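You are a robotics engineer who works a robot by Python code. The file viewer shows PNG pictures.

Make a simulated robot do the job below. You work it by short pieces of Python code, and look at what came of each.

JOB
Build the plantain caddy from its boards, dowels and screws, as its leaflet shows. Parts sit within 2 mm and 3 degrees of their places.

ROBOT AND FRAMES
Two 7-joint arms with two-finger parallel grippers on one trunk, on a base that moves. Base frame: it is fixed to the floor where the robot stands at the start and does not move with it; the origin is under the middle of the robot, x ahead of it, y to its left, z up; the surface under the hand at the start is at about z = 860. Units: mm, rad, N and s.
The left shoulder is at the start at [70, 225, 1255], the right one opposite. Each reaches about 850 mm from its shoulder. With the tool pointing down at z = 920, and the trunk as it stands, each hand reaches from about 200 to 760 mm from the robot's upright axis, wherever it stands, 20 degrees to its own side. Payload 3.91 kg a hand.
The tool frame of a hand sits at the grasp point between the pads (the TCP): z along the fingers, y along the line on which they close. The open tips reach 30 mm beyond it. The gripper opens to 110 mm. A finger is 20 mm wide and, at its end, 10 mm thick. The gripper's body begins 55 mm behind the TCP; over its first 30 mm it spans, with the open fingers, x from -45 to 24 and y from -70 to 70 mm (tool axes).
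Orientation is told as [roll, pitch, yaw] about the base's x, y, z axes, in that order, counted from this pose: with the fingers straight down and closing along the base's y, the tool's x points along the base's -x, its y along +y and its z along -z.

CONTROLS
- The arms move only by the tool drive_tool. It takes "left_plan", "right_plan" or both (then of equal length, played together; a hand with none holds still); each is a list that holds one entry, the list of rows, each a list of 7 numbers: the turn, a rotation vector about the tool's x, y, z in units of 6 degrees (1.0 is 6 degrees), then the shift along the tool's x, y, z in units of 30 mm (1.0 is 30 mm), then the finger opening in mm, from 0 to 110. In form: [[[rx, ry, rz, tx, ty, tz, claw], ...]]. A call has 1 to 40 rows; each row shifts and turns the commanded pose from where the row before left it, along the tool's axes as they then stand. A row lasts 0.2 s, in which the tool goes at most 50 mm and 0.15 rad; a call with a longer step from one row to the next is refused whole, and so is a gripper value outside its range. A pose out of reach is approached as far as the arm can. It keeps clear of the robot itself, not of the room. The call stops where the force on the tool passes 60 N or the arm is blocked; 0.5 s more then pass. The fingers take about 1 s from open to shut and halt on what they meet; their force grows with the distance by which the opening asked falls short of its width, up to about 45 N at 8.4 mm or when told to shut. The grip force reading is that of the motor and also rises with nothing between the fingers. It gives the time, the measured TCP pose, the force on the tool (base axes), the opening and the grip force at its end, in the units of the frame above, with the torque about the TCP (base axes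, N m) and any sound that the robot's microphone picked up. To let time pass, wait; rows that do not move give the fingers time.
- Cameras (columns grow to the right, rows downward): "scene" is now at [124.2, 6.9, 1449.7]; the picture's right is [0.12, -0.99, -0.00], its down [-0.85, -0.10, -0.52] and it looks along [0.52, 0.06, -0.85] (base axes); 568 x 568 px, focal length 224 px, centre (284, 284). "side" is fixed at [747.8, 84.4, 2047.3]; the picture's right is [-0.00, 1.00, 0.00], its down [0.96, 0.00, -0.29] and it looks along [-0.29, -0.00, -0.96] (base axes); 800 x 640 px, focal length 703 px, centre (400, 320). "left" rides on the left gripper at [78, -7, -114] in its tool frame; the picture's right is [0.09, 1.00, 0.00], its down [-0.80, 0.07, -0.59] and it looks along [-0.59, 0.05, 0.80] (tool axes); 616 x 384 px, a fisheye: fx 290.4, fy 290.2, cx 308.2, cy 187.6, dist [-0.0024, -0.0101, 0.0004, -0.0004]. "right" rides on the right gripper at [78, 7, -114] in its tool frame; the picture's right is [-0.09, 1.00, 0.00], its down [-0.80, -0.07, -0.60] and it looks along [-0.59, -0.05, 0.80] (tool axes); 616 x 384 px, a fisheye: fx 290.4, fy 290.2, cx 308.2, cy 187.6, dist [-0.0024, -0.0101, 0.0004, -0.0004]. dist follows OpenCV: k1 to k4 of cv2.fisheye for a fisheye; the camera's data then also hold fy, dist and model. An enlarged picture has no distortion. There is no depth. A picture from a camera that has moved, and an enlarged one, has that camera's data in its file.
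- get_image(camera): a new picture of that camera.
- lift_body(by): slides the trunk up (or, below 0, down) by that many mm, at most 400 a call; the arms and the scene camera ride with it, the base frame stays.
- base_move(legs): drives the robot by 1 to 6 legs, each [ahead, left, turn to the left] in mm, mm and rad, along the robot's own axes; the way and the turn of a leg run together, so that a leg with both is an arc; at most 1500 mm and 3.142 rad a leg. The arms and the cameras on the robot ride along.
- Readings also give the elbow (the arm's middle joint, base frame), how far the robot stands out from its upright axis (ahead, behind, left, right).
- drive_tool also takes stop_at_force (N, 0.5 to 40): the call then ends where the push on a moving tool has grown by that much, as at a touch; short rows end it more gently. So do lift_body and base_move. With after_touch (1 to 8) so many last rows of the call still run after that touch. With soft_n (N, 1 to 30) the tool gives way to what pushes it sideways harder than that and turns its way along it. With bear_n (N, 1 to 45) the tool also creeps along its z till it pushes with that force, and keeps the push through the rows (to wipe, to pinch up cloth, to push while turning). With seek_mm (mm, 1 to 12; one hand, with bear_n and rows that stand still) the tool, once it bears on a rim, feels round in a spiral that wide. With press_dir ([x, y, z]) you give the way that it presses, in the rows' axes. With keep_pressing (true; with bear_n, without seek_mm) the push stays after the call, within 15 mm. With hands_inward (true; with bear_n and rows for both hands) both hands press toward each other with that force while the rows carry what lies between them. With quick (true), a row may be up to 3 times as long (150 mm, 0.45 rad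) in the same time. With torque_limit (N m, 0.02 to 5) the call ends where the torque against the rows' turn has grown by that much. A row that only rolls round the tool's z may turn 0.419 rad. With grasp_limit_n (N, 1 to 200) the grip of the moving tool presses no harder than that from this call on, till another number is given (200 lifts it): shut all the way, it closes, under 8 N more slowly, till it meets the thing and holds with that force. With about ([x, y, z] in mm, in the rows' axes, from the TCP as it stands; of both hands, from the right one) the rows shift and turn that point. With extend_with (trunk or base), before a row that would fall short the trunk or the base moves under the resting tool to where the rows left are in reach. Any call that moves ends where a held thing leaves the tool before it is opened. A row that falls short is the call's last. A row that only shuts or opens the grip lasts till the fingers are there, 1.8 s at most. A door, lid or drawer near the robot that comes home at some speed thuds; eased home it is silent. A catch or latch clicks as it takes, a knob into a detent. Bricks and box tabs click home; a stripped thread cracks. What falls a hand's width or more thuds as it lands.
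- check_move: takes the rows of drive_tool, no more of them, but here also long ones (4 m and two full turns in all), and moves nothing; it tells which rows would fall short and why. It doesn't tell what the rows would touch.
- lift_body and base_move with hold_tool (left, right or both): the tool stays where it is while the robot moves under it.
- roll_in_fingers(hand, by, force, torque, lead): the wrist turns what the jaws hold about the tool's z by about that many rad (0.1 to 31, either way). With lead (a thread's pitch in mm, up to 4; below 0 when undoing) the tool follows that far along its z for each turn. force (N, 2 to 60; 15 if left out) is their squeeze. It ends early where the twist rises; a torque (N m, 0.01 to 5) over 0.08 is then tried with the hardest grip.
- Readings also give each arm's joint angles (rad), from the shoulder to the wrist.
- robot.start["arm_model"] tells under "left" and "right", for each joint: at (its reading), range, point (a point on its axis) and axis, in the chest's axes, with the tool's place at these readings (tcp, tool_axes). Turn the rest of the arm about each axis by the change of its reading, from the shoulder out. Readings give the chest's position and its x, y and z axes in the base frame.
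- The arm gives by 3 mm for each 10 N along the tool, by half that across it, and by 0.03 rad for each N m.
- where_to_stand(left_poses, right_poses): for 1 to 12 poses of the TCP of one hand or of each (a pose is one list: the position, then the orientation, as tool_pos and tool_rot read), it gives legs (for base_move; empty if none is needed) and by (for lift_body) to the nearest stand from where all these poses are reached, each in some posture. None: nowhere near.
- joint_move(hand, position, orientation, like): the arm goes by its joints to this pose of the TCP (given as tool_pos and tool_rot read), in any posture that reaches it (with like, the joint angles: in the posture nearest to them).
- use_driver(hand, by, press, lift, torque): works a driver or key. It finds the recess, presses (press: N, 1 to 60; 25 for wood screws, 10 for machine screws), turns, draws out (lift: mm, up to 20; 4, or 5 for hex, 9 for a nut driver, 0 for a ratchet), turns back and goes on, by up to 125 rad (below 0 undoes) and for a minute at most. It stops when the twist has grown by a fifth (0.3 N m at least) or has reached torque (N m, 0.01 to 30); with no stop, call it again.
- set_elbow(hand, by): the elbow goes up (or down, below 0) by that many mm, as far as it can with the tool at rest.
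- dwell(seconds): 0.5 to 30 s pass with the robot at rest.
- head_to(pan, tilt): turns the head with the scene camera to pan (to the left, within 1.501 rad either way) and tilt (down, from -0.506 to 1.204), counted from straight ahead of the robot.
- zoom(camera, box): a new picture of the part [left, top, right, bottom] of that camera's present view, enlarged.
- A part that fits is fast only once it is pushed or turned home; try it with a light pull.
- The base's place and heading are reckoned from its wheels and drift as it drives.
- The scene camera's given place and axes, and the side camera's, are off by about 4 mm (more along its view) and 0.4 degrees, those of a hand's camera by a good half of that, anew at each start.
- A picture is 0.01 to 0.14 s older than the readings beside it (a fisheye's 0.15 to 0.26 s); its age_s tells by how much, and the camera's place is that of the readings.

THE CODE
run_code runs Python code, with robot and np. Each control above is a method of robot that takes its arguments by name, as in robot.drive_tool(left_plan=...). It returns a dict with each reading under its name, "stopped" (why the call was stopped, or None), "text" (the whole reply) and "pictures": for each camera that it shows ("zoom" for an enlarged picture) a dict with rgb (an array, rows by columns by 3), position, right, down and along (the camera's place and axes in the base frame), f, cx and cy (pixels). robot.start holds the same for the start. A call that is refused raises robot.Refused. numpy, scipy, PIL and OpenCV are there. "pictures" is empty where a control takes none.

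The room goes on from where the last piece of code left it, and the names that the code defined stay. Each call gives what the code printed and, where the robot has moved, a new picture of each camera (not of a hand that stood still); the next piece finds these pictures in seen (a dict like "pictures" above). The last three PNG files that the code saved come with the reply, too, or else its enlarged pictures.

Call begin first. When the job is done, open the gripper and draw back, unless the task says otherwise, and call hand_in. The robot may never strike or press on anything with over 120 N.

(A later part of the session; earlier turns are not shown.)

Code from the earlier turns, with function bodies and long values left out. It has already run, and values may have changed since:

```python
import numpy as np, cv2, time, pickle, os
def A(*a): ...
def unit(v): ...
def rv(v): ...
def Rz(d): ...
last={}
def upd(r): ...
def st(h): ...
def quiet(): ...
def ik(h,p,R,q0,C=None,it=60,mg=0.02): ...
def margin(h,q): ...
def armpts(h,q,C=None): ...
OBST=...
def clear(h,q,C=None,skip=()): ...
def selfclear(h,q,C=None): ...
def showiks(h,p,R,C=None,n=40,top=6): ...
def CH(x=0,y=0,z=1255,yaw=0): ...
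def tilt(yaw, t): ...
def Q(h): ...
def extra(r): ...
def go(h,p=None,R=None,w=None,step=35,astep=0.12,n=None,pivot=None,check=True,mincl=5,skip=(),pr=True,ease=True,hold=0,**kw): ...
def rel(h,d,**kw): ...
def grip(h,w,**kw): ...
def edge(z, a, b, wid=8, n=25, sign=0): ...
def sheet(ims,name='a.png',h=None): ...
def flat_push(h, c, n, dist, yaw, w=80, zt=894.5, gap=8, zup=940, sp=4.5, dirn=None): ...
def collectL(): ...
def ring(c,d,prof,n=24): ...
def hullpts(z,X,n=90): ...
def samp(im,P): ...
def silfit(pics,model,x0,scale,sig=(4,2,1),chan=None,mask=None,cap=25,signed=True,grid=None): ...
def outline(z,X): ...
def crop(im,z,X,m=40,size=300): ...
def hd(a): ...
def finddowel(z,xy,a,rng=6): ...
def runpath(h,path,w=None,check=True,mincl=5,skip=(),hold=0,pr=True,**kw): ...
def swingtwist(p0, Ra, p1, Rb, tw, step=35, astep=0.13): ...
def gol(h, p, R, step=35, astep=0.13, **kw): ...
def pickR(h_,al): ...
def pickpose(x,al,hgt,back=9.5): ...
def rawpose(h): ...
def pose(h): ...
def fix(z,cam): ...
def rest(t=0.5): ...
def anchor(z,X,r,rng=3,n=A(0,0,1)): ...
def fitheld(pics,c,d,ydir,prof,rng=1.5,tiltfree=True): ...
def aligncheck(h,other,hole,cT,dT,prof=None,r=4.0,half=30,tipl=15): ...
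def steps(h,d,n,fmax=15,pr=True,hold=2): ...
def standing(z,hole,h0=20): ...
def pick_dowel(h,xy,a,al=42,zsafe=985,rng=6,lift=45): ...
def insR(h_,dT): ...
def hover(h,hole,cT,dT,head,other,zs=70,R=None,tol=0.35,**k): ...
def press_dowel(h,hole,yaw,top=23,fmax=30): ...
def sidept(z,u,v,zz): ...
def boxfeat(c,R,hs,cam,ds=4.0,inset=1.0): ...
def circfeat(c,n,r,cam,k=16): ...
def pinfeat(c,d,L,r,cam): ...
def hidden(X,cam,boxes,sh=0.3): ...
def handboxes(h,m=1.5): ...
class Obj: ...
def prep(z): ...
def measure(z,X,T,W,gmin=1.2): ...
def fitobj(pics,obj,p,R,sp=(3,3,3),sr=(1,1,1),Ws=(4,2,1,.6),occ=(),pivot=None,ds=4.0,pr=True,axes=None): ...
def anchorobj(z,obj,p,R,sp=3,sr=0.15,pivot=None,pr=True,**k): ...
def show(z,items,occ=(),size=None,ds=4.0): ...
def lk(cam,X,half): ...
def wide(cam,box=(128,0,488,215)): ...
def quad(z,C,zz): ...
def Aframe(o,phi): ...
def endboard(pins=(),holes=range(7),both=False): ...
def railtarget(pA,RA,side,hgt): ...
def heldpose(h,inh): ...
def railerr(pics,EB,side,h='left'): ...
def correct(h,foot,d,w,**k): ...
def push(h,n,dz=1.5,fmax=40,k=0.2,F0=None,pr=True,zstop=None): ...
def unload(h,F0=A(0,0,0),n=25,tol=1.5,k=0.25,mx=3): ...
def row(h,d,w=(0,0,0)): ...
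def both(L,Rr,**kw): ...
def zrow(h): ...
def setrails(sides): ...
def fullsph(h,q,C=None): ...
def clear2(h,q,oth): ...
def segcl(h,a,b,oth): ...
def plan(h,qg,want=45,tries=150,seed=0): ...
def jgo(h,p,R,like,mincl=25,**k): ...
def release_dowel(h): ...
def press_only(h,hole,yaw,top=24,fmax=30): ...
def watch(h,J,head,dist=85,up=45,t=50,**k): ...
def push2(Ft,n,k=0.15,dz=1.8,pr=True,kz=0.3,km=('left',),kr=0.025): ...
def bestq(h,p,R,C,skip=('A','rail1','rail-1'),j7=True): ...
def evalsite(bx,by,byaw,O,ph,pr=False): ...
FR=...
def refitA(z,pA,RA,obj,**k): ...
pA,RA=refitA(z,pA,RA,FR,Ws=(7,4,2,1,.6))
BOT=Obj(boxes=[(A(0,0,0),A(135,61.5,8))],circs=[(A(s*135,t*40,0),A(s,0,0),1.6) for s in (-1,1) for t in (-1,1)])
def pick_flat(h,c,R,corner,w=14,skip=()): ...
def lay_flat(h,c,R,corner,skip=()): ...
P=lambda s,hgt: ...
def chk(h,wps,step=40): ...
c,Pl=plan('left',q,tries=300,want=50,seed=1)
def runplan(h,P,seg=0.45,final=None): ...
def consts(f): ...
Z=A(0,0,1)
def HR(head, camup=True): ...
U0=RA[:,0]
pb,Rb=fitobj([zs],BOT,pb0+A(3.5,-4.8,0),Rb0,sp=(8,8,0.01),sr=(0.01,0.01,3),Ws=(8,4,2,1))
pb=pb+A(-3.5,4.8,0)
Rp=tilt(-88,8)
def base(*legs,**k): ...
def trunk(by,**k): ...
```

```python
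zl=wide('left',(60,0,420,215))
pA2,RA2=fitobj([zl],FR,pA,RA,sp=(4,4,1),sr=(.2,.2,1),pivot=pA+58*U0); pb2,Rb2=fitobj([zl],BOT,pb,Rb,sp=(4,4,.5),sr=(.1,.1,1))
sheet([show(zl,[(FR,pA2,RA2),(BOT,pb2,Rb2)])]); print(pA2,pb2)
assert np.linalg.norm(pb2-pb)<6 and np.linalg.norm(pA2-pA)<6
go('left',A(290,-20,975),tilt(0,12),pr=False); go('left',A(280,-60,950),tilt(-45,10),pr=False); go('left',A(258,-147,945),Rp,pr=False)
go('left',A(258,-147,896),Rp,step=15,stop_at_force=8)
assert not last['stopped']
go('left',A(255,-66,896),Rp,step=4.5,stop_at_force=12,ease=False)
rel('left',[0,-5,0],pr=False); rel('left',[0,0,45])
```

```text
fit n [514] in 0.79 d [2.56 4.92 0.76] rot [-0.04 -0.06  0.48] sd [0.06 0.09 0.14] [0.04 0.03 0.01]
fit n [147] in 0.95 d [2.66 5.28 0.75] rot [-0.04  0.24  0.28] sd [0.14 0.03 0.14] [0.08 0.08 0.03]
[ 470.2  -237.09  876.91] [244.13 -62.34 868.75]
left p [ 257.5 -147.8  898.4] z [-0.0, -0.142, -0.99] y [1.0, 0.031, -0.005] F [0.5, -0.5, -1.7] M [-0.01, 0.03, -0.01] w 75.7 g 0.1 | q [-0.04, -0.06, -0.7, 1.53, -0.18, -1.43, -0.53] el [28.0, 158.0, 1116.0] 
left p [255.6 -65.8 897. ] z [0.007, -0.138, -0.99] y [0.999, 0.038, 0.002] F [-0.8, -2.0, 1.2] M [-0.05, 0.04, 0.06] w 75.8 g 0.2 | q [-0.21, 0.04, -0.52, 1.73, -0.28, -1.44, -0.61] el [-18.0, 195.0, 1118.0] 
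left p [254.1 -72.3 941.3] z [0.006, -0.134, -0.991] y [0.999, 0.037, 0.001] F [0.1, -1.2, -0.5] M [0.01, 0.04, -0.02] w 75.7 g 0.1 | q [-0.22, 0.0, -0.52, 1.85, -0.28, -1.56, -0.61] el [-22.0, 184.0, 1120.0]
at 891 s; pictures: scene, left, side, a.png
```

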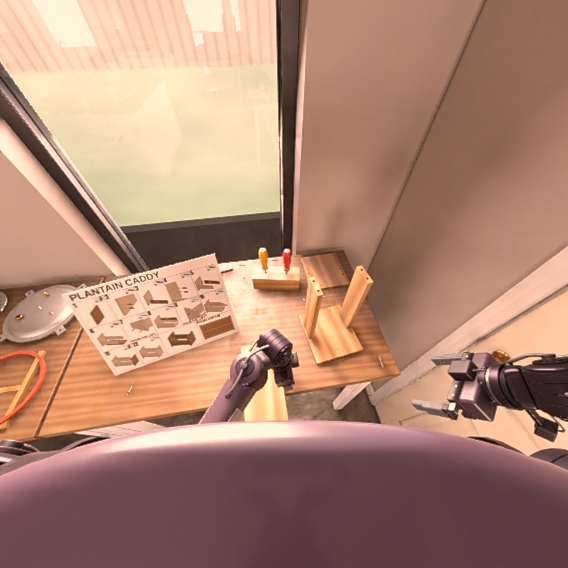

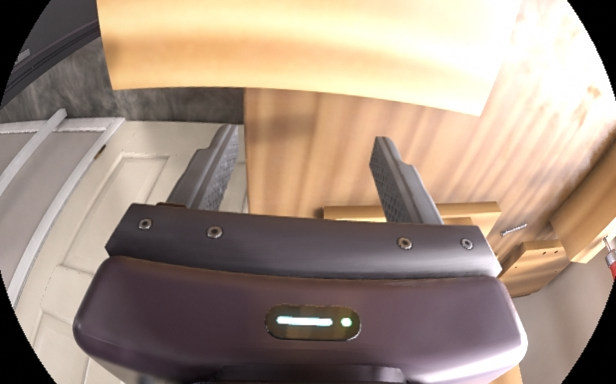

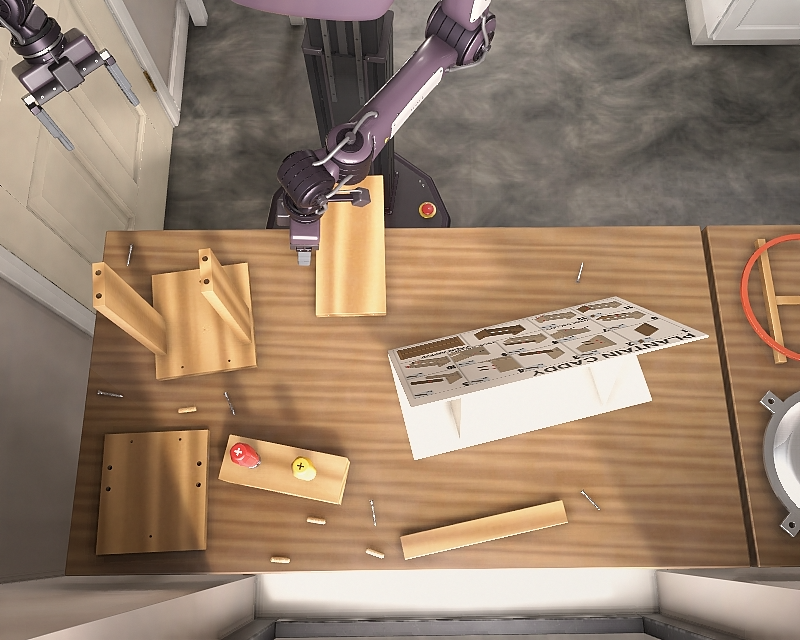

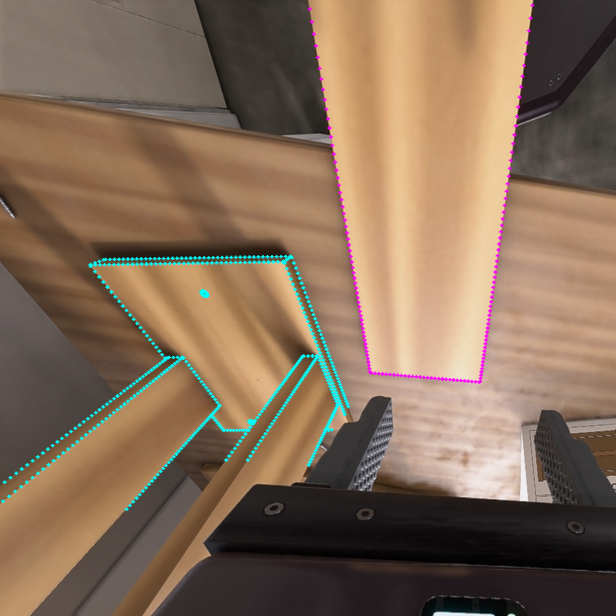

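```python
def HV(head,camdir):
    # horizontal hand along heading, tool x (camera side) along camdir
    z=hd(head); x=unit(np.array(camdir,float)-z*(np.array(camdir,float)@z)); return np.array([x,np.cross(z,x),z]).T
for k in ('A','rail1','rail-1'): OBST[k+'_']=OBST[k]
for k in ('A_','rail1_','rail-1_'): OBST.pop(k)
O=A(378,-200,0); ph=18; U=hd(ph); V=hd(ph+90)
sav={k:OBST.pop(k) for k in ('A','rail1','rail-1')}
for C in (CH(-120,-30,1250,-8),CH(-120,-30,1400,-8)):
    print('pick cam toward robot'); showiks('left',A(152,50,868),HV(-88,[-1,0,0]),C,n=30,top=5)
for C in (CH(45,-40,1443,-8),CH(-60,-30,1400,-8)):
    print('hold cam up'); showiks('left',O+49*V+Z*1085,HV(-72,Z),C,n=30,top=5)
OBST.update(sav)
```

```text
pick cam toward robot
  q [0.99, 1.09, -2.44, 1.85, 0.78, 0.76, 2.36] mg 0.12 el [133.0, 427.0, 1156.0] (-2, 'table19') 144
  q [2.77, 2.05, 2.53, 1.89, -0.36, 0.84, 1.8] mg 0.03 el [-21.0, 448.0, 1105.0] (-2, 'table19') 144
  q [-0.46, 1.0, -0.45, 1.88, -0.53, 0.81, 1.72] mg 0.64 el [-41.0, 439.0, 1091.0] (-2, 'table19') 144
  q [-0.52, 0.49, 0.07, 1.77, -1.34, 0.54, 1.37] mg 0.13 el [-112.0, 341.0, 1011.0] (-2, 'table19') 144
pick cam toward robot
  q [0.41, 0.7, -2.03, 1.07, 1.04, 0.95, 2.63] mg 0.37 el [95.0, 349.0, 1175.0] (-2, 'table19') 160
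  q [-0.03, 0.7, -0.86, 1.16, -0.76, 1.03, 1.32] mg 0.70 el [12.0, 363.0, 1160.0] (-2, 'table19') 160
  q [-0.07, 0.47, -0.42, 0.91, -1.4, 0.74, 0.84] mg 0.06 el [-1.0, 312.0, 1128.0] (-2, 'table19') 160
hold cam up
  q [0.79, 0.65, -2.11, 1.85, 0.82, 0.11, -2.41] mg 0.46 el [338.0, 318.0, 1261.0] (162, 'table19') 99
  q [0.51, 0.74, -1.75, 1.88, 0.56, 0.2, -2.55] mg 0.45 el [285.0, 344.0, 1237.0] (162, 'table19') 104
  q [0.26, 0.74, -1.42, 1.9, 0.32, 0.24, -2.68] mg 0.32 el [235.0, 352.0, 1217.0] (162, 'table19') 104
  q [0.07, 0.7, -1.17, 1.9, 0.14, 0.26, -2.78] mg 0.22 el [196.0, 350.0, 1204.0] (162, 'table19') 105
  q [1.03, 0.47, -2.47, 1.81, 1.12, -0.04, -2.26] mg 0.10 el [389.0, 265.0, 1290.0] (153, 'leaf6') 92
hold cam up
  q [0.59, 0.73, -1.47, 1.81, 0.29, 0.2, -2.4] mg 0.61 el [200.0, 349.0, 1204.0] (162, 'table19') 105
  q [1.03, 0.65, -2.06, 1.78, 0.7, 0.09, -2.14] mg 0.50 el [272.0, 322.0, 1265.0] (162, 'table19') 110
  q [0.29, 0.66, -1.07, 1.82, -0.01, 0.22, -2.58] mg 0.42 el [145.0, 341.0, 1165.0] (162, 'table19') 101
  q [0.13, 0.56, -0.84, 1.81, -0.21, 0.21, -2.7] mg 0.30 el [110.0, 324.0, 1143.0] (162, 'table19') 98
  q [1.31, 0.45, -2.48, 1.73, 1.03, -0.08, -1.94] mg 0.08 el [317.0, 266.0, 1314.0] (162, 'table19') 114
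at 891 s; pictures: none, as the robot has not moved
```

```python
def flippath(pA,RA,O,ph,g=125,vg=83,zl=1075,nroll=18):
    # list of frame poses (centre point on the grip axis, R)
    c0=pA+RA@A(58,0,g); c1=A(O[0],O[1],0)+58*hd(ph); c1[2]=860+270-g
    R1=np.array([hd(ph),-hd(ph+90),-Z]).T   # u, v(model), n(model) after flip
    R1[:,1]=np.cross(R1[:,2],R1[:,0])
    return c0,c1,R1
def handposes(c,R,vg=83):
    # right at model +v, left at model -v ; left camera along model +n, right along -n
    u,v,n=R.T
    RRr=np.array([-n,np.cross(-v,-n),-v]).T; RL=np.array([n,np.cross(v,n),v]).T
    return {'right':(c+vg*v,RRr),'left':(c-vg*v,RL)}
c0,c1,R1=flippath(pA,RA,O,18); print(c0,c1,R1)
yaw=18-8.33
def fliplist(c0,RA,c1,yaw,zl=1075):
    L=[(c0+Z*180,RA),(c0+Z*90,RA),(c0,RA)]; cm=A(c1[0],c1[1],zl); L.append((A(c0[0],c0[1],zl-30),RA))
    cmid=A(c0[0]+10,(c0[1]+c1[1])/2,zl); L.append((cmid,RA))
    for a in np.linspace(15,180,12): L.append((cmid,rv(-RA[:,1]*np.radians(a))@RA))
    Rf=L[-1][1]; L+=[(cm,Rz(yaw)@Rf),(c1,Rz(yaw)@Rf)]
    return L
L=fliplist(c0,RA,c1,yaw); print(L[10][1][:,2],L[-1][1])
seeds={'right':A(1.14,1.07,-1.99,1.29,0.35,1.57,1.1),'left':A(0.57,0.75,-1.5,1.88,0.18,0.27,-2.46)}
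for stand in [(38,-39,1317,-7.4),(38,-39,1400,-7.4),(45,-40,1443,-8),(45,-70,1400,-8),(70,-60,1400,-4)]:
    C=CH(*stand); print(stand)
    for h in ('right','left'):
        q=seeds[h].copy(); out=[]; 
        for c,R in L:
            p,Rh=handposes(c,R)[h]; q,ok=ik(h,p,Rh,q,C); out.append((ok,margin(h,q).min(),clear(h,q,C,skip=('A','rail1','rail-1')),selfclear(h,q,C),q.copy()))
        print(' ',h,all(o[0] for o in out),'mg %.2f'%min(o[1] for o in out),min(o[2] for o in out),min(o[3] for o in out),np.round(out[2][4],2).tolist(),np.round(out[-1][4],2).tolist())
```

```text
[ 410.33 -250.89 1001.1 ] [ 433.16 -182.08 1005.  ] [[ 0.95  0.31 -0.  ]
 [ 0.31 -0.95 -0.  ]
 [ 0.    0.   -1.  ]]
[ 0.99  0.14 -0.  ] [[ 0.95  0.31 -0.  ]
 [ 0.31 -0.95 -0.  ]
 [-0.   -0.   -1.  ]]
(38, -39, 1317, -7.4)
  right False mg 0.02 (23, 'wallR5') 197 [1.13, 1.06, -1.99, 1.29, 0.4, 1.57, 1.15] [1.32, 0.62, -2.07, 0.99, -1.14, 1.73, 2.92]
  left True mg 0.22 (41, 'table18') 58 [0.58, 0.75, -1.51, 1.88, 0.18, 0.27, -2.46] [0.14, 0.88, -1.07, 2.01, 0.07, 0.27, 0.54]
(38, -39, 1400, -7.4)
  right True mg 0.02 (31, 'wallR5') 154 [0.88, 0.86, -1.85, 0.96, 0.37, 1.67, 1.03] [1.13, 0.41, -2.19, 0.64, -0.9, 1.89, 2.98]
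  left True mg 0.38 (41, 'table18') 60 [0.5, 0.63, -1.54, 1.6, 0.24, 0.44, -2.5] [0.02, 0.7, -0.96, 1.74, -0.06, 0.45, 0.38]
(45, -40, 1443, -8)
  right False mg 0.02 (35, 'wallR5') 116 [0.78, 0.72, -1.8, 0.74, 0.34, 1.74, 0.95] [0.99, 0.27, -2.25, 0.38, -0.83, 1.99, 2.98]
  left True mg 0.46 (41, 'table18') 69 [0.45, 0.56, -1.55, 1.45, 0.28, 0.53, -2.52] [-0.03, 0.62, -0.91, 1.59, -0.12, 0.54, 0.28]
(45, -70, 1400, -8)
  right True mg 0.02 (0, 'wallR5') 155 [0.91, 0.85, -1.92, 1.05, 0.46, 1.57, 1.09] [1.12, 0.43, -2.07, 0.73, -0.96, 1.75, 2.98]
  left True mg 0.31 (41, 'table18') 56 [0.47, 0.72, -1.55, 1.66, 0.26, 0.48, -2.51] [0.02, 0.82, -1.02, 1.78, 0.06, 0.5, 0.44]
(70, -60, 1400, -4)
  right True mg 0.02 (6, 'wallR5') 185 [0.88, 1.01, -1.94, 1.18, 0.47, 1.54, 1.02] [1.09, 0.6, -2.01, 0.89, -1.12, 1.67, 2.8]
  left True mg 0.31 (41, 'table18') 38 [0.48, 0.65, -1.58, 1.67, 0.22, 0.45, -2.56] [0.02, 0.76, -1.04, 1.79, -0.02, 0.47, 0.37]
at 891 s; pictures: none, as the robot has not moved
```

```python
def handposes(c,R,vg=83):
    u,v,n=R.T
    RRr=np.array([n,np.cross(-v,n),-v]).T; RL=np.array([n,np.cross(v,n),v]).T
    return {'right':(c+vg*v,RRr),'left':(c-vg*v,RL)}
seeds['right'][6]=-2.0
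for stand in [(38,-39,1317,-7.4),(38,-30,1350,-7.4),(38,-39,1400,-7.4),(45,-20,1350,-8),(70,-20,1350,-4)]:
    C=CH(*stand); print(stand)
    for h in ('right','left'):
        q=seeds[h].copy(); out=[]; 
        for c,R in L:
            p,Rh=handposes(c,R)[h]; q,ok=ik(h,p,Rh,q,C); out.append((ok,margin(h,q).min(),clear(h,q,C,skip=('A','rail1','rail-1')),selfclear(h,q,C),q.copy()))
        print(' ',h,all(o[0] for o in out),'mg %.2f'%min(o[1] for o in out),min(o[2] for o in out),min(o[3] for o in out),np.round(out[2][4],2).tolist(),np.round(out[-1][4],2).tolist())
        if stand[2]==1350: print('    ',[o[2][0] for o in out])
```

```text
(38, -39, 1317, -7.4)
  right True mg 0.35 (23, 'wallR5') 214 [1.13, 1.06, -1.99, 1.29, 0.42, 1.57, -1.98] [1.28, 0.74, -1.96, 1.11, -0.8, 1.62, 0.15]
  left True mg 0.22 (41, 'table18') 58 [0.58, 0.75, -1.51, 1.88, 0.18, 0.27, -2.46] [0.14, 0.88, -1.07, 2.01, 0.07, 0.27, 0.54]
(38, -30, 1350, -7.4)
  right True mg 0.29 (34, 'wallR5') 197 [1.01, 0.99, -1.91, 1.15, 0.39, 1.63, -2.04] [1.24, 0.63, -2.06, 0.95, -0.82, 1.72, 0.04]
     [34, 46, 68, 57, 54, 53, 53, 52, 52, 52, 53, 54, 55, 57, 59, 62, 65, 106, 41]
  left True mg 0.29 (41, 'table18') 58 [0.55, 0.68, -1.53, 1.76, 0.2, 0.32, -2.48] [0.08, 0.78, -1.01, 1.9, 0.01, 0.32, 0.46]
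     [140, 127, 78, 105, 103, 103, 103, 103, 103, 99, 90, 84, 82, 83, 88, 97, 103, 109, 41]
(38, -39, 1400, -7.4)
  right True mg 0.21 (31, 'wallR5') 165 [0.88, 0.86, -1.85, 0.96, 0.38, 1.67, -2.1] [1.12, 0.48, -2.1, 0.72, -0.76, 1.8, 0.01]
  left True mg 0.38 (41, 'table18') 60 [0.5, 0.63, -1.54, 1.6, 0.24, 0.44, -2.5] [0.02, 0.7, -0.96, 1.74, -0.06, 0.45, 0.38]
(45, -20, 1350, -8)
  right True mg 0.26 (41, 'table18') 197 [1.02, 1.0, -1.92, 1.14, 0.37, 1.65, -2.07] [1.26, 0.63, -2.1, 0.95, -0.84, 1.74, -0.0]
     [43, 54, 71, 64, 62, 61, 60, 60, 60, 60, 61, 62, 64, 66, 68, 71, 74, 111, 41]
  left True mg 0.29 (41, 'table18') 52 [0.54, 0.66, -1.53, 1.77, 0.22, 0.3, -2.49] [0.07, 0.76, -1.02, 1.91, 0.02, 0.3, 0.44]
     [127, 127, 78, 105, 103, 103, 103, 103, 103, 99, 90, 84, 82, 83, 88, 97, 103, 109, 41]
(70, -20, 1350, -4)
  right True mg 0.02 (41, 'table18') 220 [1.07, 1.16, -2.0, 1.3, 0.1, 1.6, -2.37] [1.24, 0.78, -2.07, 1.08, -1.04, 1.68, -0.22]
     [43, 48, 66, 55, 53, 53, 53, 53, 53, 54, 55, 56, 57, 58, 60, 62, 64, 100, 41]
  left True mg 0.27 (41, 'table18') 36 [0.54, 0.61, -1.57, 1.78, 0.19, 0.29, -2.54] [0.06, 0.72, -1.05, 1.92, -0.03, 0.29, 0.38]
     [117, 123, 78, 105, 103, 103, 103, 103, 103, 99, 90, 84, 82, 83, 88, 97, 103, 109, 41]
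at 891 s; pictures: none, as the robot has not moved
```

```python
pb=A(244,-0.5,868); OBST['bot']=(pb,Rb,A(135,61.5,8))
rel('left',[0,30,40],pr=False)
go('left',A(275,-60,1050),tilt(-82,60),pr=False)
print('left'); pL=A(275,-70,1085)
q,ok=ik('left',pL,HR(-81.7,True),A(0.54,0.66,-1.53,1.77,0.22,0.3,-2.49)); print(ok,q)
c,Pl=plan('left',q); print([np.round(x,2).tolist() for x in Pl])
pR=A(305,-305,1270)
q2,ok=ik('right',pR,HR(98.3,True),A(1.3,1.0,-1.92,1.3,0.37,1.5,-2.07)); print(ok,q2,clear('right',q2))
c,Pr=plan('right',q2); print([np.round(x,2).tolist() for x in Pr]); st('left')
```

```text
Traceback (most recent call last):
  File "code109", line 3, in <module>
    go('left',A(275,-60,1050),tilt(-82,60),pr=False)
    ~~^^^^^^^^^^^^^^^^^^^^^^^^^^^^^^^^^^^^^^^^^^^^^^
RuntimeError: left hand would fall short: row 4, 5, 6, 7, 8, 9 (row 4: the arm would meet the robot's body; short by 9.0 mm and 0.122 rad; another posture of the arm reaches the last pose; with extend_with the robot looks for a place from which the rows are in reach){'ok': False, 'cl': (133, 'rail-115'), 'sc': -40, 'mg': 0.02}
at 892 s; pictures: scene, left, side
```

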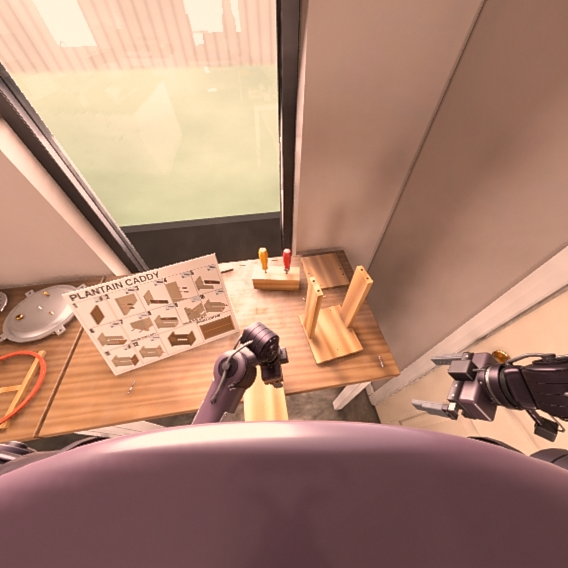

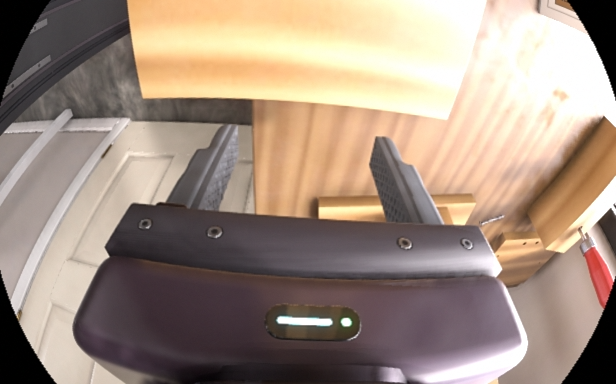

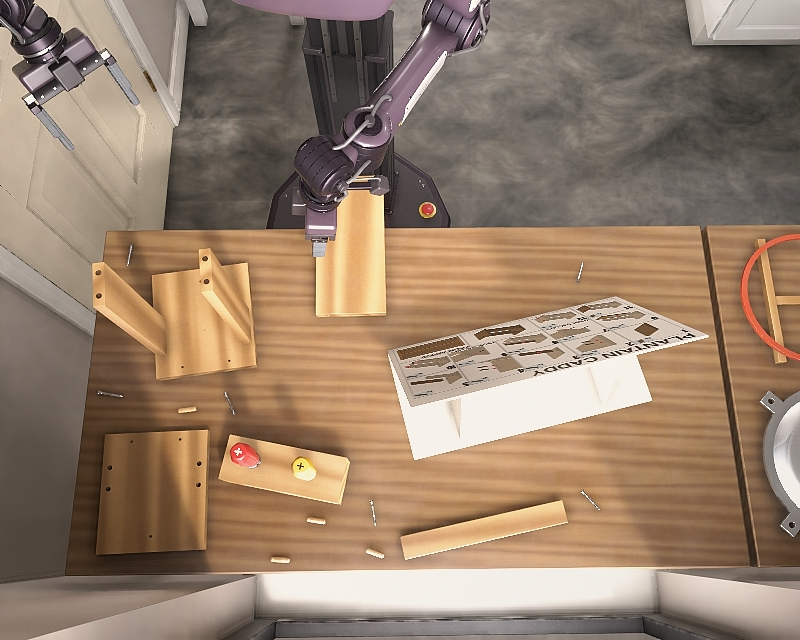

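```python
pL=A(275,-70,1085)
q,ok=ik('left',pL,HR(-81.7,True),A(0.54,0.66,-1.53,1.77,0.22,0.3,-2.49)); print(ok,q)
c,Pl=plan('left',q); print([np.round(x,2).tolist() for x in Pl])
pR=A(305,-305,1270)
q2,ok=ik('right',pR,HR(98.3,True),A(1.3,1.0,-1.92,1.3,0.37,1.5,-2.07)); print(ok,q2,clear('right',q2))
c,Pr=plan('right',q2); print([np.round(x,2).tolist() for x in Pr]); st('left')
for h,P_ in (('left',Pl),('right',Pr)):
    a=Q(h)
    for b in P_:
        print(h,[(np.round(armpts(h,a+(b-a)*t)[1]).astype(int).tolist(),selfclear(h,a+(b-a)*t)) for t in np.linspace(0,1,6)]); a=b
```

```text
True [ 0.53  0.99 -1.53  1.95  0.23  0.46 -2.46]
plan clearance 49 self cap 45 vias 1
[[0.82, 1.41, -0.6, 2.43, 0.21, -0.53, -1.99], [0.53, 0.99, -1.53, 1.95, 0.23, 0.46, -2.46]]
True [ 1.75  1.34 -2.2   1.73  0.14  1.47 -1.88] (34, 'wallR5')
plan clearance 33 wallR5 cap 33 vias 1
[[2.6, 1.48, -1.26, 2.15, -0.91, 0.38, 0.82], [1.75, 1.34, -2.2, 1.73, 0.14, 1.47, -1.88]]
left p [254.7 -40.7 979.9] z [0.006, -0.137, -0.99] y [0.999, 0.04, 0.001] F [-0.3, -1.2, -0.1] M [0.01, 0.0, 0.01] w 75.7 g 0.1 | q [-0.3, -0.03, -0.42, 2.01, -0.32, -1.68, -0.7] el [-46.0, 178.0, 1123.0] 
left [([251, -40, 983], 40), ([375, 1, 1052], 36), ([467, 36, 1168], 73), ([508, 61, 1310], 117), ([494, 76, 1451], 131), ([436, 83, 1565], 119)]
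left [([436, 83, 1565], 119), ([467, 50, 1466], 147), ([465, 14, 1359], 149), ([431, -21, 1254], 135), ([366, -51, 1160], 119), ([275, -70, 1085], 123)]
right [([130, -378, 1122], 141), ([227, -404, 1204], 169), ([299, -407, 1322], 199), ([329, -385, 1461], 203), ([309, -339, 1602], 184), ([239, -274, 1723], 188)]
right [([239, -274, 1723], 188), ([303, -258, 1653], 197), ([346, -256, 1570], 203), ([364, -265, 1475], 223), ([352, -282, 1372], 235), ([305, -305, 1270], 230)]
at 892 s; pictures: none, as the robot has not moved
```

```python
def prof(h,P_,n=9):
    o_='left' if h=='right' else 'right'; oth=fullsph(o_,Q(o_)); a=Q(h)
    for b in P_:
        for t in np.linspace(0,1,n):
            qq=a+(b-a)*t; c=clear2(h,qq,oth); pts,P,R=armpts(h,qq); print('  ',np.round(P).astype(int).tolist(),'el',np.round(pts[3]).astype(int).tolist(),'%.0f %s'%c)
        a=b
print('L'); prof('left',[q]); print('R'); prof('right',[q2])
```

```text
L
   [251, -40, 983] el [-48, 179, 1124] 55 self
   [291, -83, 1001] el [-15, 211, 1118] 54 self
   [315, -119, 1021] el [19, 243, 1120] 15 rail-123
   [324, -146, 1039] el [52, 274, 1129] 6 rail-123
   [323, -160, 1054] el [82, 305, 1145] 28 rail-120
   [314, -159, 1063] el [108, 335, 1168] 20 rail-120
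   [302, -143, 1070] el [128, 363, 1195] 27 rail-120
   [289, -113, 1077] el [141, 390, 1227] 50 rail-120
   [275, -70, 1085] el [146, 414, 1261] 88 rail-120
R
   [130, -378, 1122] el [-240, -474, 1366] 116 wallR5
   [174, -361, 1136] el [-215, -497, 1373] 93 wallR5
   [214, -346, 1155] el [-187, -516, 1380] 74 wallR5
   [248, -334, 1178] el [-157, -533, 1388] 57 wallR5
   [275, -324, 1202] el [-125, -545, 1395] 45 wallR5
   [294, -316, 1226] el [-92, -554, 1401] 36 wallR5
   [305, -310, 1246] el [-58, -558, 1408] 32 wallR5
   [308, -306, 1261] el [-24, -559, 1413] 31 wallR5
   [305, -305, 1270] el [11, -556, 1419] 34 wallR5
at 892 s; pictures: none, as the robot has not moved
```

```python
base([0,35,0])
rel('left',[0,40,0],pr=False)
pL=A(275,50,1085); q,ok=ik('left',pL,HR(-81.7,True),A(0.54,0.9,-1.53,1.9,0.22,0.4,-2.49)); print(ok,q); prof('left',[q],6)
pR=A(310,-272,1270); q2,ok=ik('right',pR,HR(98.3,True),A(1.5,1.2,-2.0,1.6,0.2,1.5,-1.9)); print(ok,q2); prof('right',[q2],6)
oth=fullsph('left',Q('left')); assert segcl('right',Q('right'),q2,oth)[0]>40
runplan('right',[q2],final=(pR,HR(98.3,True)))
oth=fullsph('right',Q('right')); assert segcl('left',Q('left'),q,oth)[0]>30
runplan('left',[q],final=(pL,HR(-81.7,True)))
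```

```text
base [-67.2, 8.0, -0.132] chest [-65.9, 9.0, 1414.1] None
True [ 0.48  1.22 -1.53  1.98  0.28  0.65 -2.43]
   [256, 36, 983] el [-68, 212, 1130] 51 self
   [324, -35, 1017] el [-9, 277, 1122] 50 self
   [340, -81, 1047] el [48, 340, 1139] 41 rail-123
   [326, -84, 1062] el [95, 398, 1180] 57 rail-123
   [303, -37, 1069] el [121, 448, 1240] 122 self
   [275, 50, 1085] el [121, 488, 1309] 132 self
True [ 1.73  1.35 -2.17  1.73  0.1   1.48 -1.91]
   [135, -342, 1122] el [-235, -439, 1366] 151 wallR5
   [202, -317, 1146] el [-193, -474, 1378] 107 rail120
   [257, -298, 1182] el [-146, -500, 1389] 90 wallR5
   [294, -284, 1220] el [-94, -517, 1400] 73 wallR5
   [311, -275, 1252] el [-40, -524, 1409] 62 rail124
   [310, -272, 1270] el [14, -521, 1417] 69 wallR5
code112:6: UserWarning: Gimbal lock detected. Setting third angle to zero since it is not possible to uniquely determine all angles.
  runplan('right',[q2],final=(pR,HR(98.3,True)))
right p [ 310.4 -273.  1269.7] z [-0.151, 0.989, -0.0] y [0.989, 0.151, 0.001] F [-0.3, 0.3, -0.7] M [0.01, 0.02, 0.01] w 109.7 g 0.0 | q [1.74, 1.36, -2.15, 1.75, -0.02, 1.47, -2.01] el [15.0, -522.0, 1418.0] 
code112:8: UserWarning: Gimbal lock detected. Setting third angle to zero since it is not possible to uniquely determine all angles.
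  runplan('left',[q],final=(pL,HR(-81.7,True)))
left p [ 275.6   49.7 1084.3] z [0.146, -0.989, 0.002] y [-0.989, -0.146, 0.0] F [0.2, 0.4, -0.5] M [0.02, 0.01, 0.02] w 75.7 g 0.1 | q [0.42, 1.23, -1.46, 2.0, 0.26, 0.65, -2.45] el [117.0, 490.0, 1305.0]
at 908 s; pictures: scene, right, left, side
```

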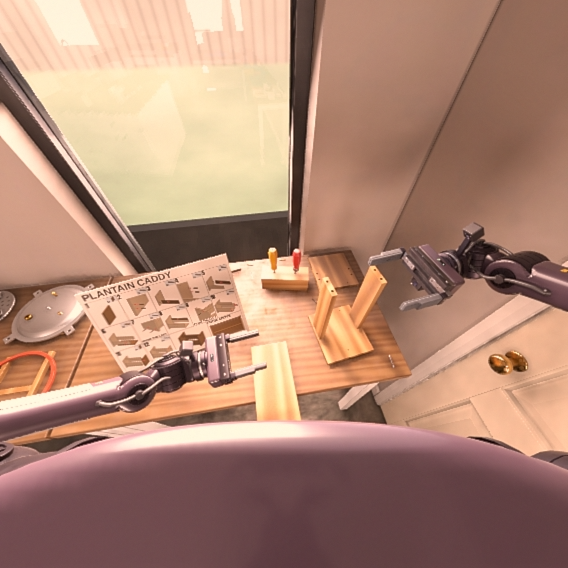

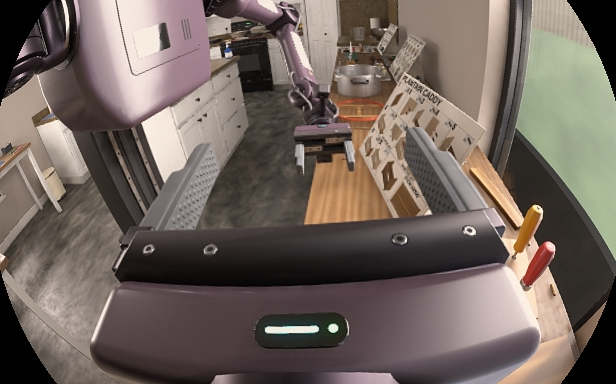

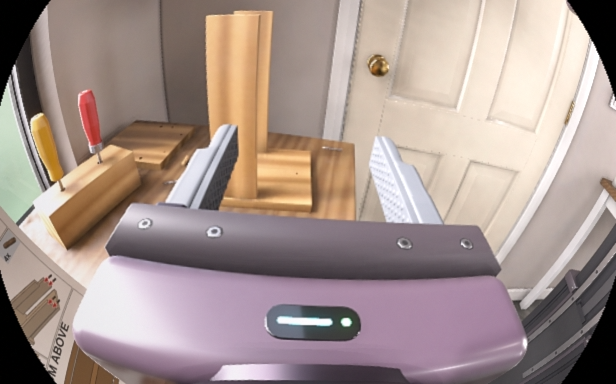

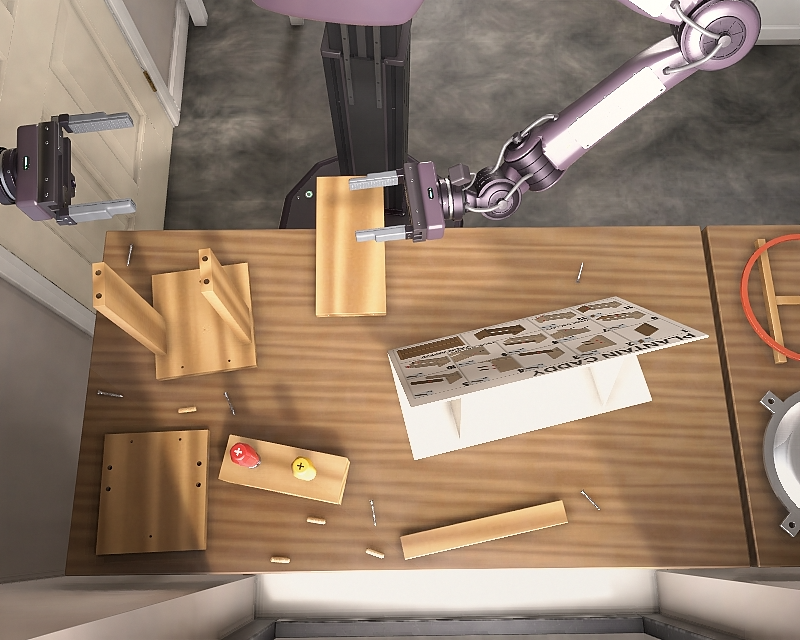

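```python
import warnings; warnings.filterwarnings('ignore')
def goto(x,y,yawdeg=None,**k):
    bx,by,bh=last['robot x, y, heading']; d=Rz(-np.degrees(bh))@A(x-bx,y-by,0); t=0 if yawdeg is None else np.radians(yawdeg)-bh
    if abs(t)>0.01:
        d=Rz(-np.degrees(bh+t))@A(x-bx,y-by,0); return base([0,0,t],[d[0],d[1],0],**k)
    return base([d[0],d[1],0],**k)
goto(36,-20)
go('left',A(385,-85,1085),HR(-81.7,True),w=110)
trunk(-72); st('left'); st('right')
zl=wide('left',(150,0,470,215))
pA,RA=fitobj([zl],FR,pA2,RA2,sp=(6,6,1),sr=(.3,.3,1),Ws=(8,4,2,1,.6),pivot=pA+58*U0); print(pA,np.degrees(np.arctan2(RA[1,0],RA[0,0])))
sheet([show(zl,[(FR,pA,RA)])])
```

```text
base [38.5, -19.6, -0.134] chest [39.6, -18.8, 1413.0] None
left p [ 385.8  -85.5 1086.3] z [0.146, -0.989, -0.0] y [-0.989, -0.146, -0.0] F [0.3, 0.9, 0.8] M [-0.01, -0.02, 0.02] w 109.8 g 0.1 | q [0.47, 0.93, -1.45, 1.95, 0.18, 0.4, -2.5] el [254.0, 413.0, 1245.0] 
chest [37.1, -20.1, 1343.6] None
left p [ 386.4  -84.4 1013.4] z [0.148, -0.989, 0.002] y [-0.989, -0.148, -0.001] F [0.0, 0.3, 0.2] M [0.02, -0.01, 0.0] w 109.8 g 0.0 | q [0.48, 0.93, -1.46, 1.94, 0.18, 0.41, -2.49] el [254.0, 411.0, 1172.0] 
right p [ 411.5 -300.  1198.3] z [-0.148, 0.989, -0.0] y [0.989, 0.148, -0.002] F [0.5, 0.1, -0.7] M [-0.02, 0.0, -0.02] w 109.7 g 0.1 | q [1.73, 1.37, -2.13, 1.75, -0.05, 1.48, -2.02] el [115.0, -548.0, 1344.0] 
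fit n [196] in 0.83 d [-1.18  1.23 -1.62] rot [ 0.18 -0.01 -0.02] sd [0.03 0.14 0.1 ] [0.05 0.02 0.03]
[ 469.03 -235.88  875.35] -171.21449053992407
at 913 s; pictures: scene, right, left, side, a.png
```

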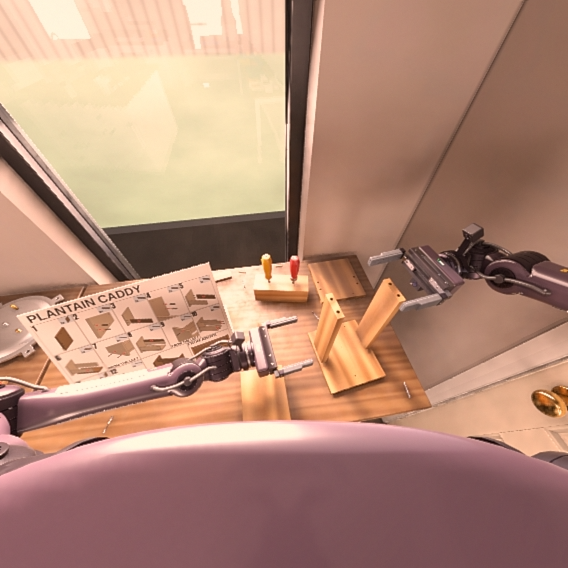

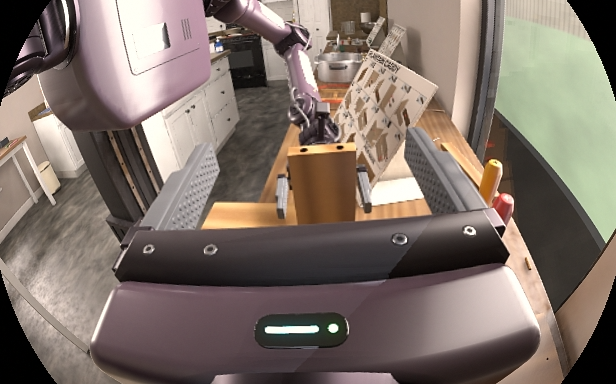

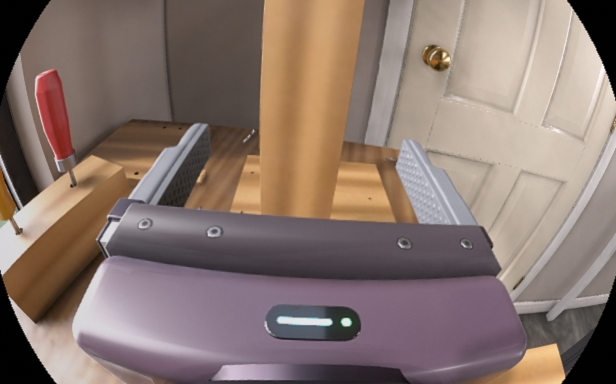

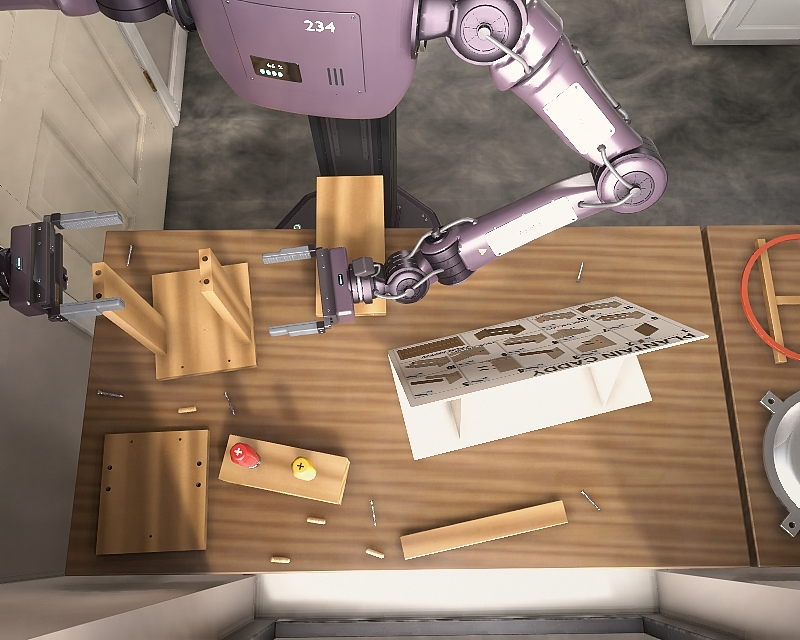

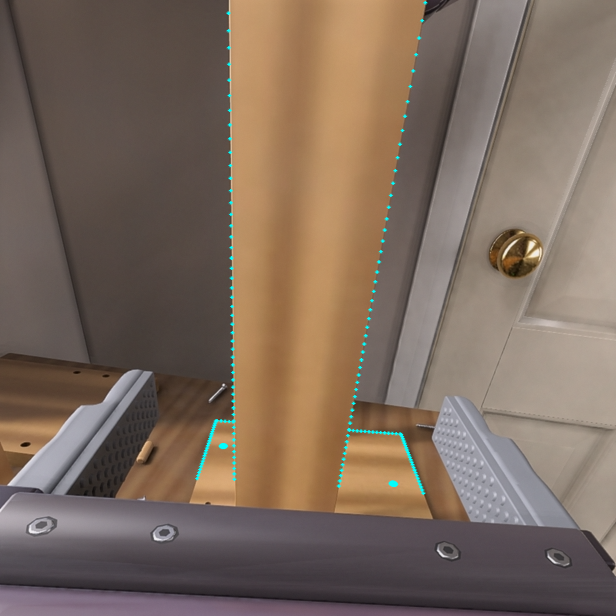

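```python
phi=np.degrees(np.arctan2(RA[1,0],RA[0,0])); RA=Rz(phi); pA[2]=876.1; setrails((1,-1)); OBST['A']=(pA+RA@A(81,0,-8),RA,A(95,85,8))
c0=pA+RA@A(58,0,125); HP=handposes(c0,RA); print(HP['right'][0],HP['left'][0])
sk=('rail1','rail-1')
chk('right',[(HP['right'][0]+Z*190,HP['right'][1]),(HP['right'][0],HP['right'][1])])
go('right',HP['right'][0]+Z*190,HP['right'][1],skip=sk)
go('right',HP['right'][0]+Z*90,HP['right'][1],skip=sk,step=20,stop_at_force=8); assert not last['stopped']
print(clear('right',Q('right'),skip=sk))
go('right',HP['right'][0],HP['right'][1],skip=sk,step=20,stop_at_force=8,hold=1); assert not last['stopped']
print(clear('right',Q('right'),skip=sk))
go('left',HP['left'][0]-RA[:,1]*50,HP['left'][1],skip=sk,pr=False)
go('left',HP['left'][0],HP['left'][1],skip=sk,step=15,stop_at_force=8,hold=1)
```

```text
[ 424.38 -326.77 1001.1 ] [ 399.03 -162.72 1001.1 ]
6 every row is in reach {'ok': True, 'cl': (44, 'wallR5'), 'sc': 250, 'mg': 0.37}
right p [ 425.6 -326.3 1188.8] z [-0.158, 0.987, -0.0] y [0.987, 0.158, -0.005] F [-0.5, 0.4, 0.2] M [-0.01, -0.02, 0.02] w 109.7 g 0.0 | q [1.66, 1.33, -2.09, 1.63, -0.0, 1.56, -2.0] el [126.0, -545.0, 1341.0] 
right p [ 423.3 -327.  1092.8] z [-0.149, 0.989, 0.002] y [0.989, 0.149, 0.001] F [0.0, -0.3, 0.4] M [0.02, 0.03, 0.0] w 109.7 g 0.1 | q [1.38, 1.19, -2.05, 1.46, 0.12, 1.57, -2.12] el [160.0, -539.0, 1312.0] 
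(53, 'wallR5')
right p [ 424.1 -326.5  999.8] z [-0.145, 0.989, 0.002] y [0.989, 0.145, 0.002] F [-0.2, -0.1, -0.3] M [0.03, 0.03, 0.0] w 109.7 g 0.0 | q [1.08, 1.0, -1.94, 1.17, 0.19, 1.63, -2.21] el [195.0, -511.0, 1253.0] 
(77, 'knob8')
left p [ 400.6 -161.9 1000.6] z [0.156, -0.988, -0.001] y [-0.988, -0.156, 0.002] F [-0.5, -0.1, 0.4] M [-0.02, 0.01, -0.01] w 109.8 g 0.1 | q [0.51, 0.68, -1.45, 1.78, 0.16, 0.31, -2.51] el [282.0, 349.0, 1133.0]
at 926 s; pictures: scene, right, left, side
```

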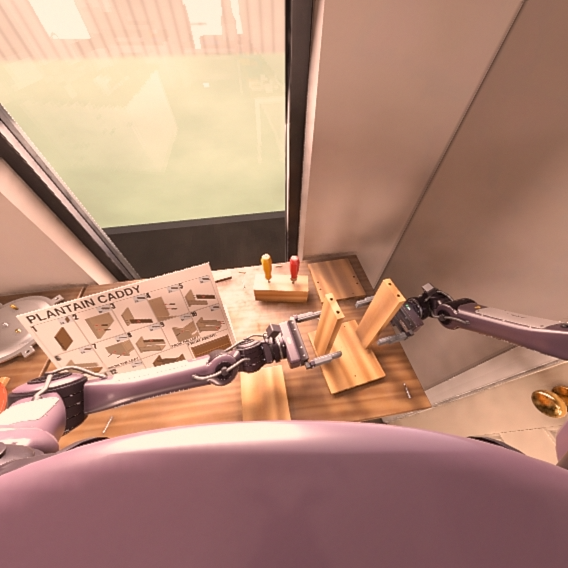

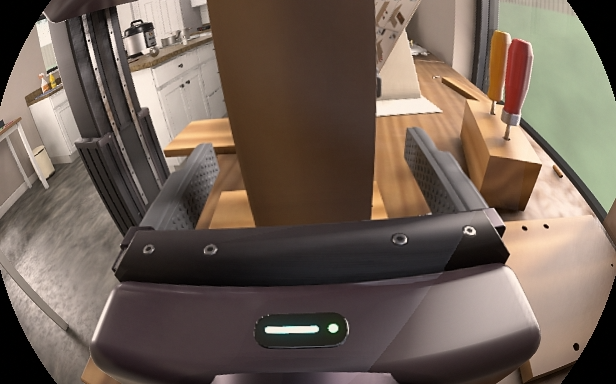

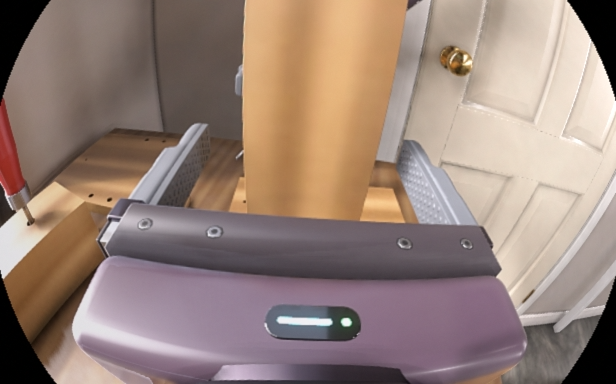

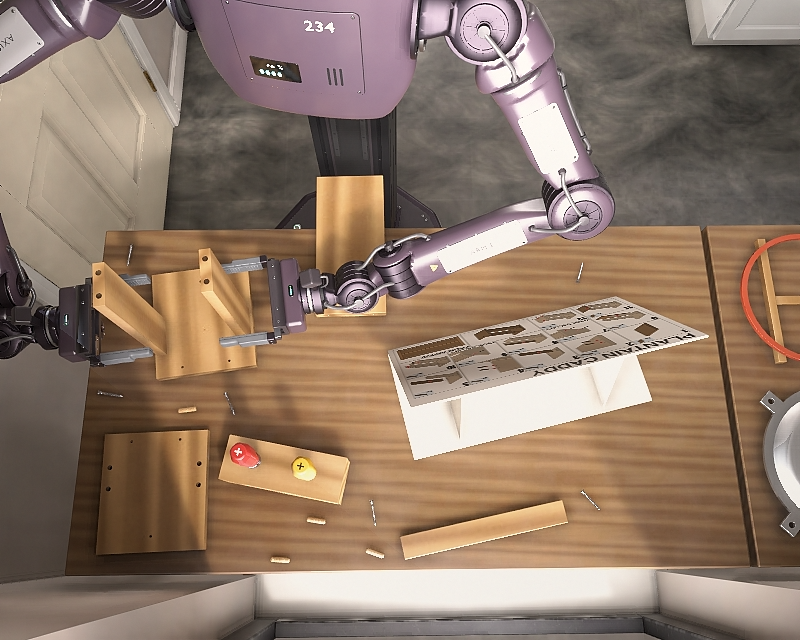

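```python
def railoff(h,c=None,R=None):
    z=wide(h,(150,0,470,215)); p1,R1=fitobj([z],FR,pA,RA,sp=(2,2,.3),sr=(.15,.15,.5),Ws=(3,1.5,.8),pivot=c0,pr=False)
    pf,Rf=z['fused']; s=1 if h=='right' else -1; cr=p1+R1@A(58,73*s,125); e=Rf.T@(cr-pf); print(h,'rail centre in tool',e,'roll err',np.degrees(np.arcsin(Rf[:,1]@R1[:,2])))
    return e,show(z,[(FR,p1,R1)])
ims=[]
for h in ('right','left'):
    e,im=railoff(h); ims.append(im); p,R=pose(h)
    if abs(e[1])>0.5: go(h,p+R[:,1]*e[1],None,w=74,check=False,hold=2,pr=False)
    else: grip(h,74)
    e,im=railoff(h)
sheet(ims)
r=both([[0,0,0,0,0,0,0]],[[0,0,0,0,0,0,0]]); rest(); st('left'); st('right')
```

```text
right rail centre in tool [ 1.34 -0.62  8.7 ] roll err 0.13956875559205528
right rail centre in tool [ 0.82 -0.    8.6 ] roll err 0.09463835569005921
left rail centre in tool [ 0.82  1.84 11.08] roll err 0.14861496513298197
left rail centre in tool [ 1.23 -0.33 10.72] roll err 0.195155603224216
left p [ 399.2 -162.7 1000.1] z [0.154, -0.988, -0.003] y [-0.988, -0.154, 0.002] F [0.5, -0.6, 0.5] M [0.0, 0.29, -0.01] w 63.7 g 45.1 | q [0.51, 0.68, -1.45, 1.78, 0.16, 0.3, -2.51] el [275.0, 349.0, 1129.0] 
right p [ 423.3 -327.9 1000.4] z [-0.148, 0.989, -0.003] y [0.989, 0.148, 0.006] F [-1.8, 0.6, 1.2] M [-0.02, 0.01, -0.01] w 63.5 g 45.0 | q [1.09, 1.0, -1.95, 1.18, 0.2, 1.62, -2.21] el [192.0, -512.0, 1252.0]
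at 930 s; pictures: scene, right, left, side, a.png
```

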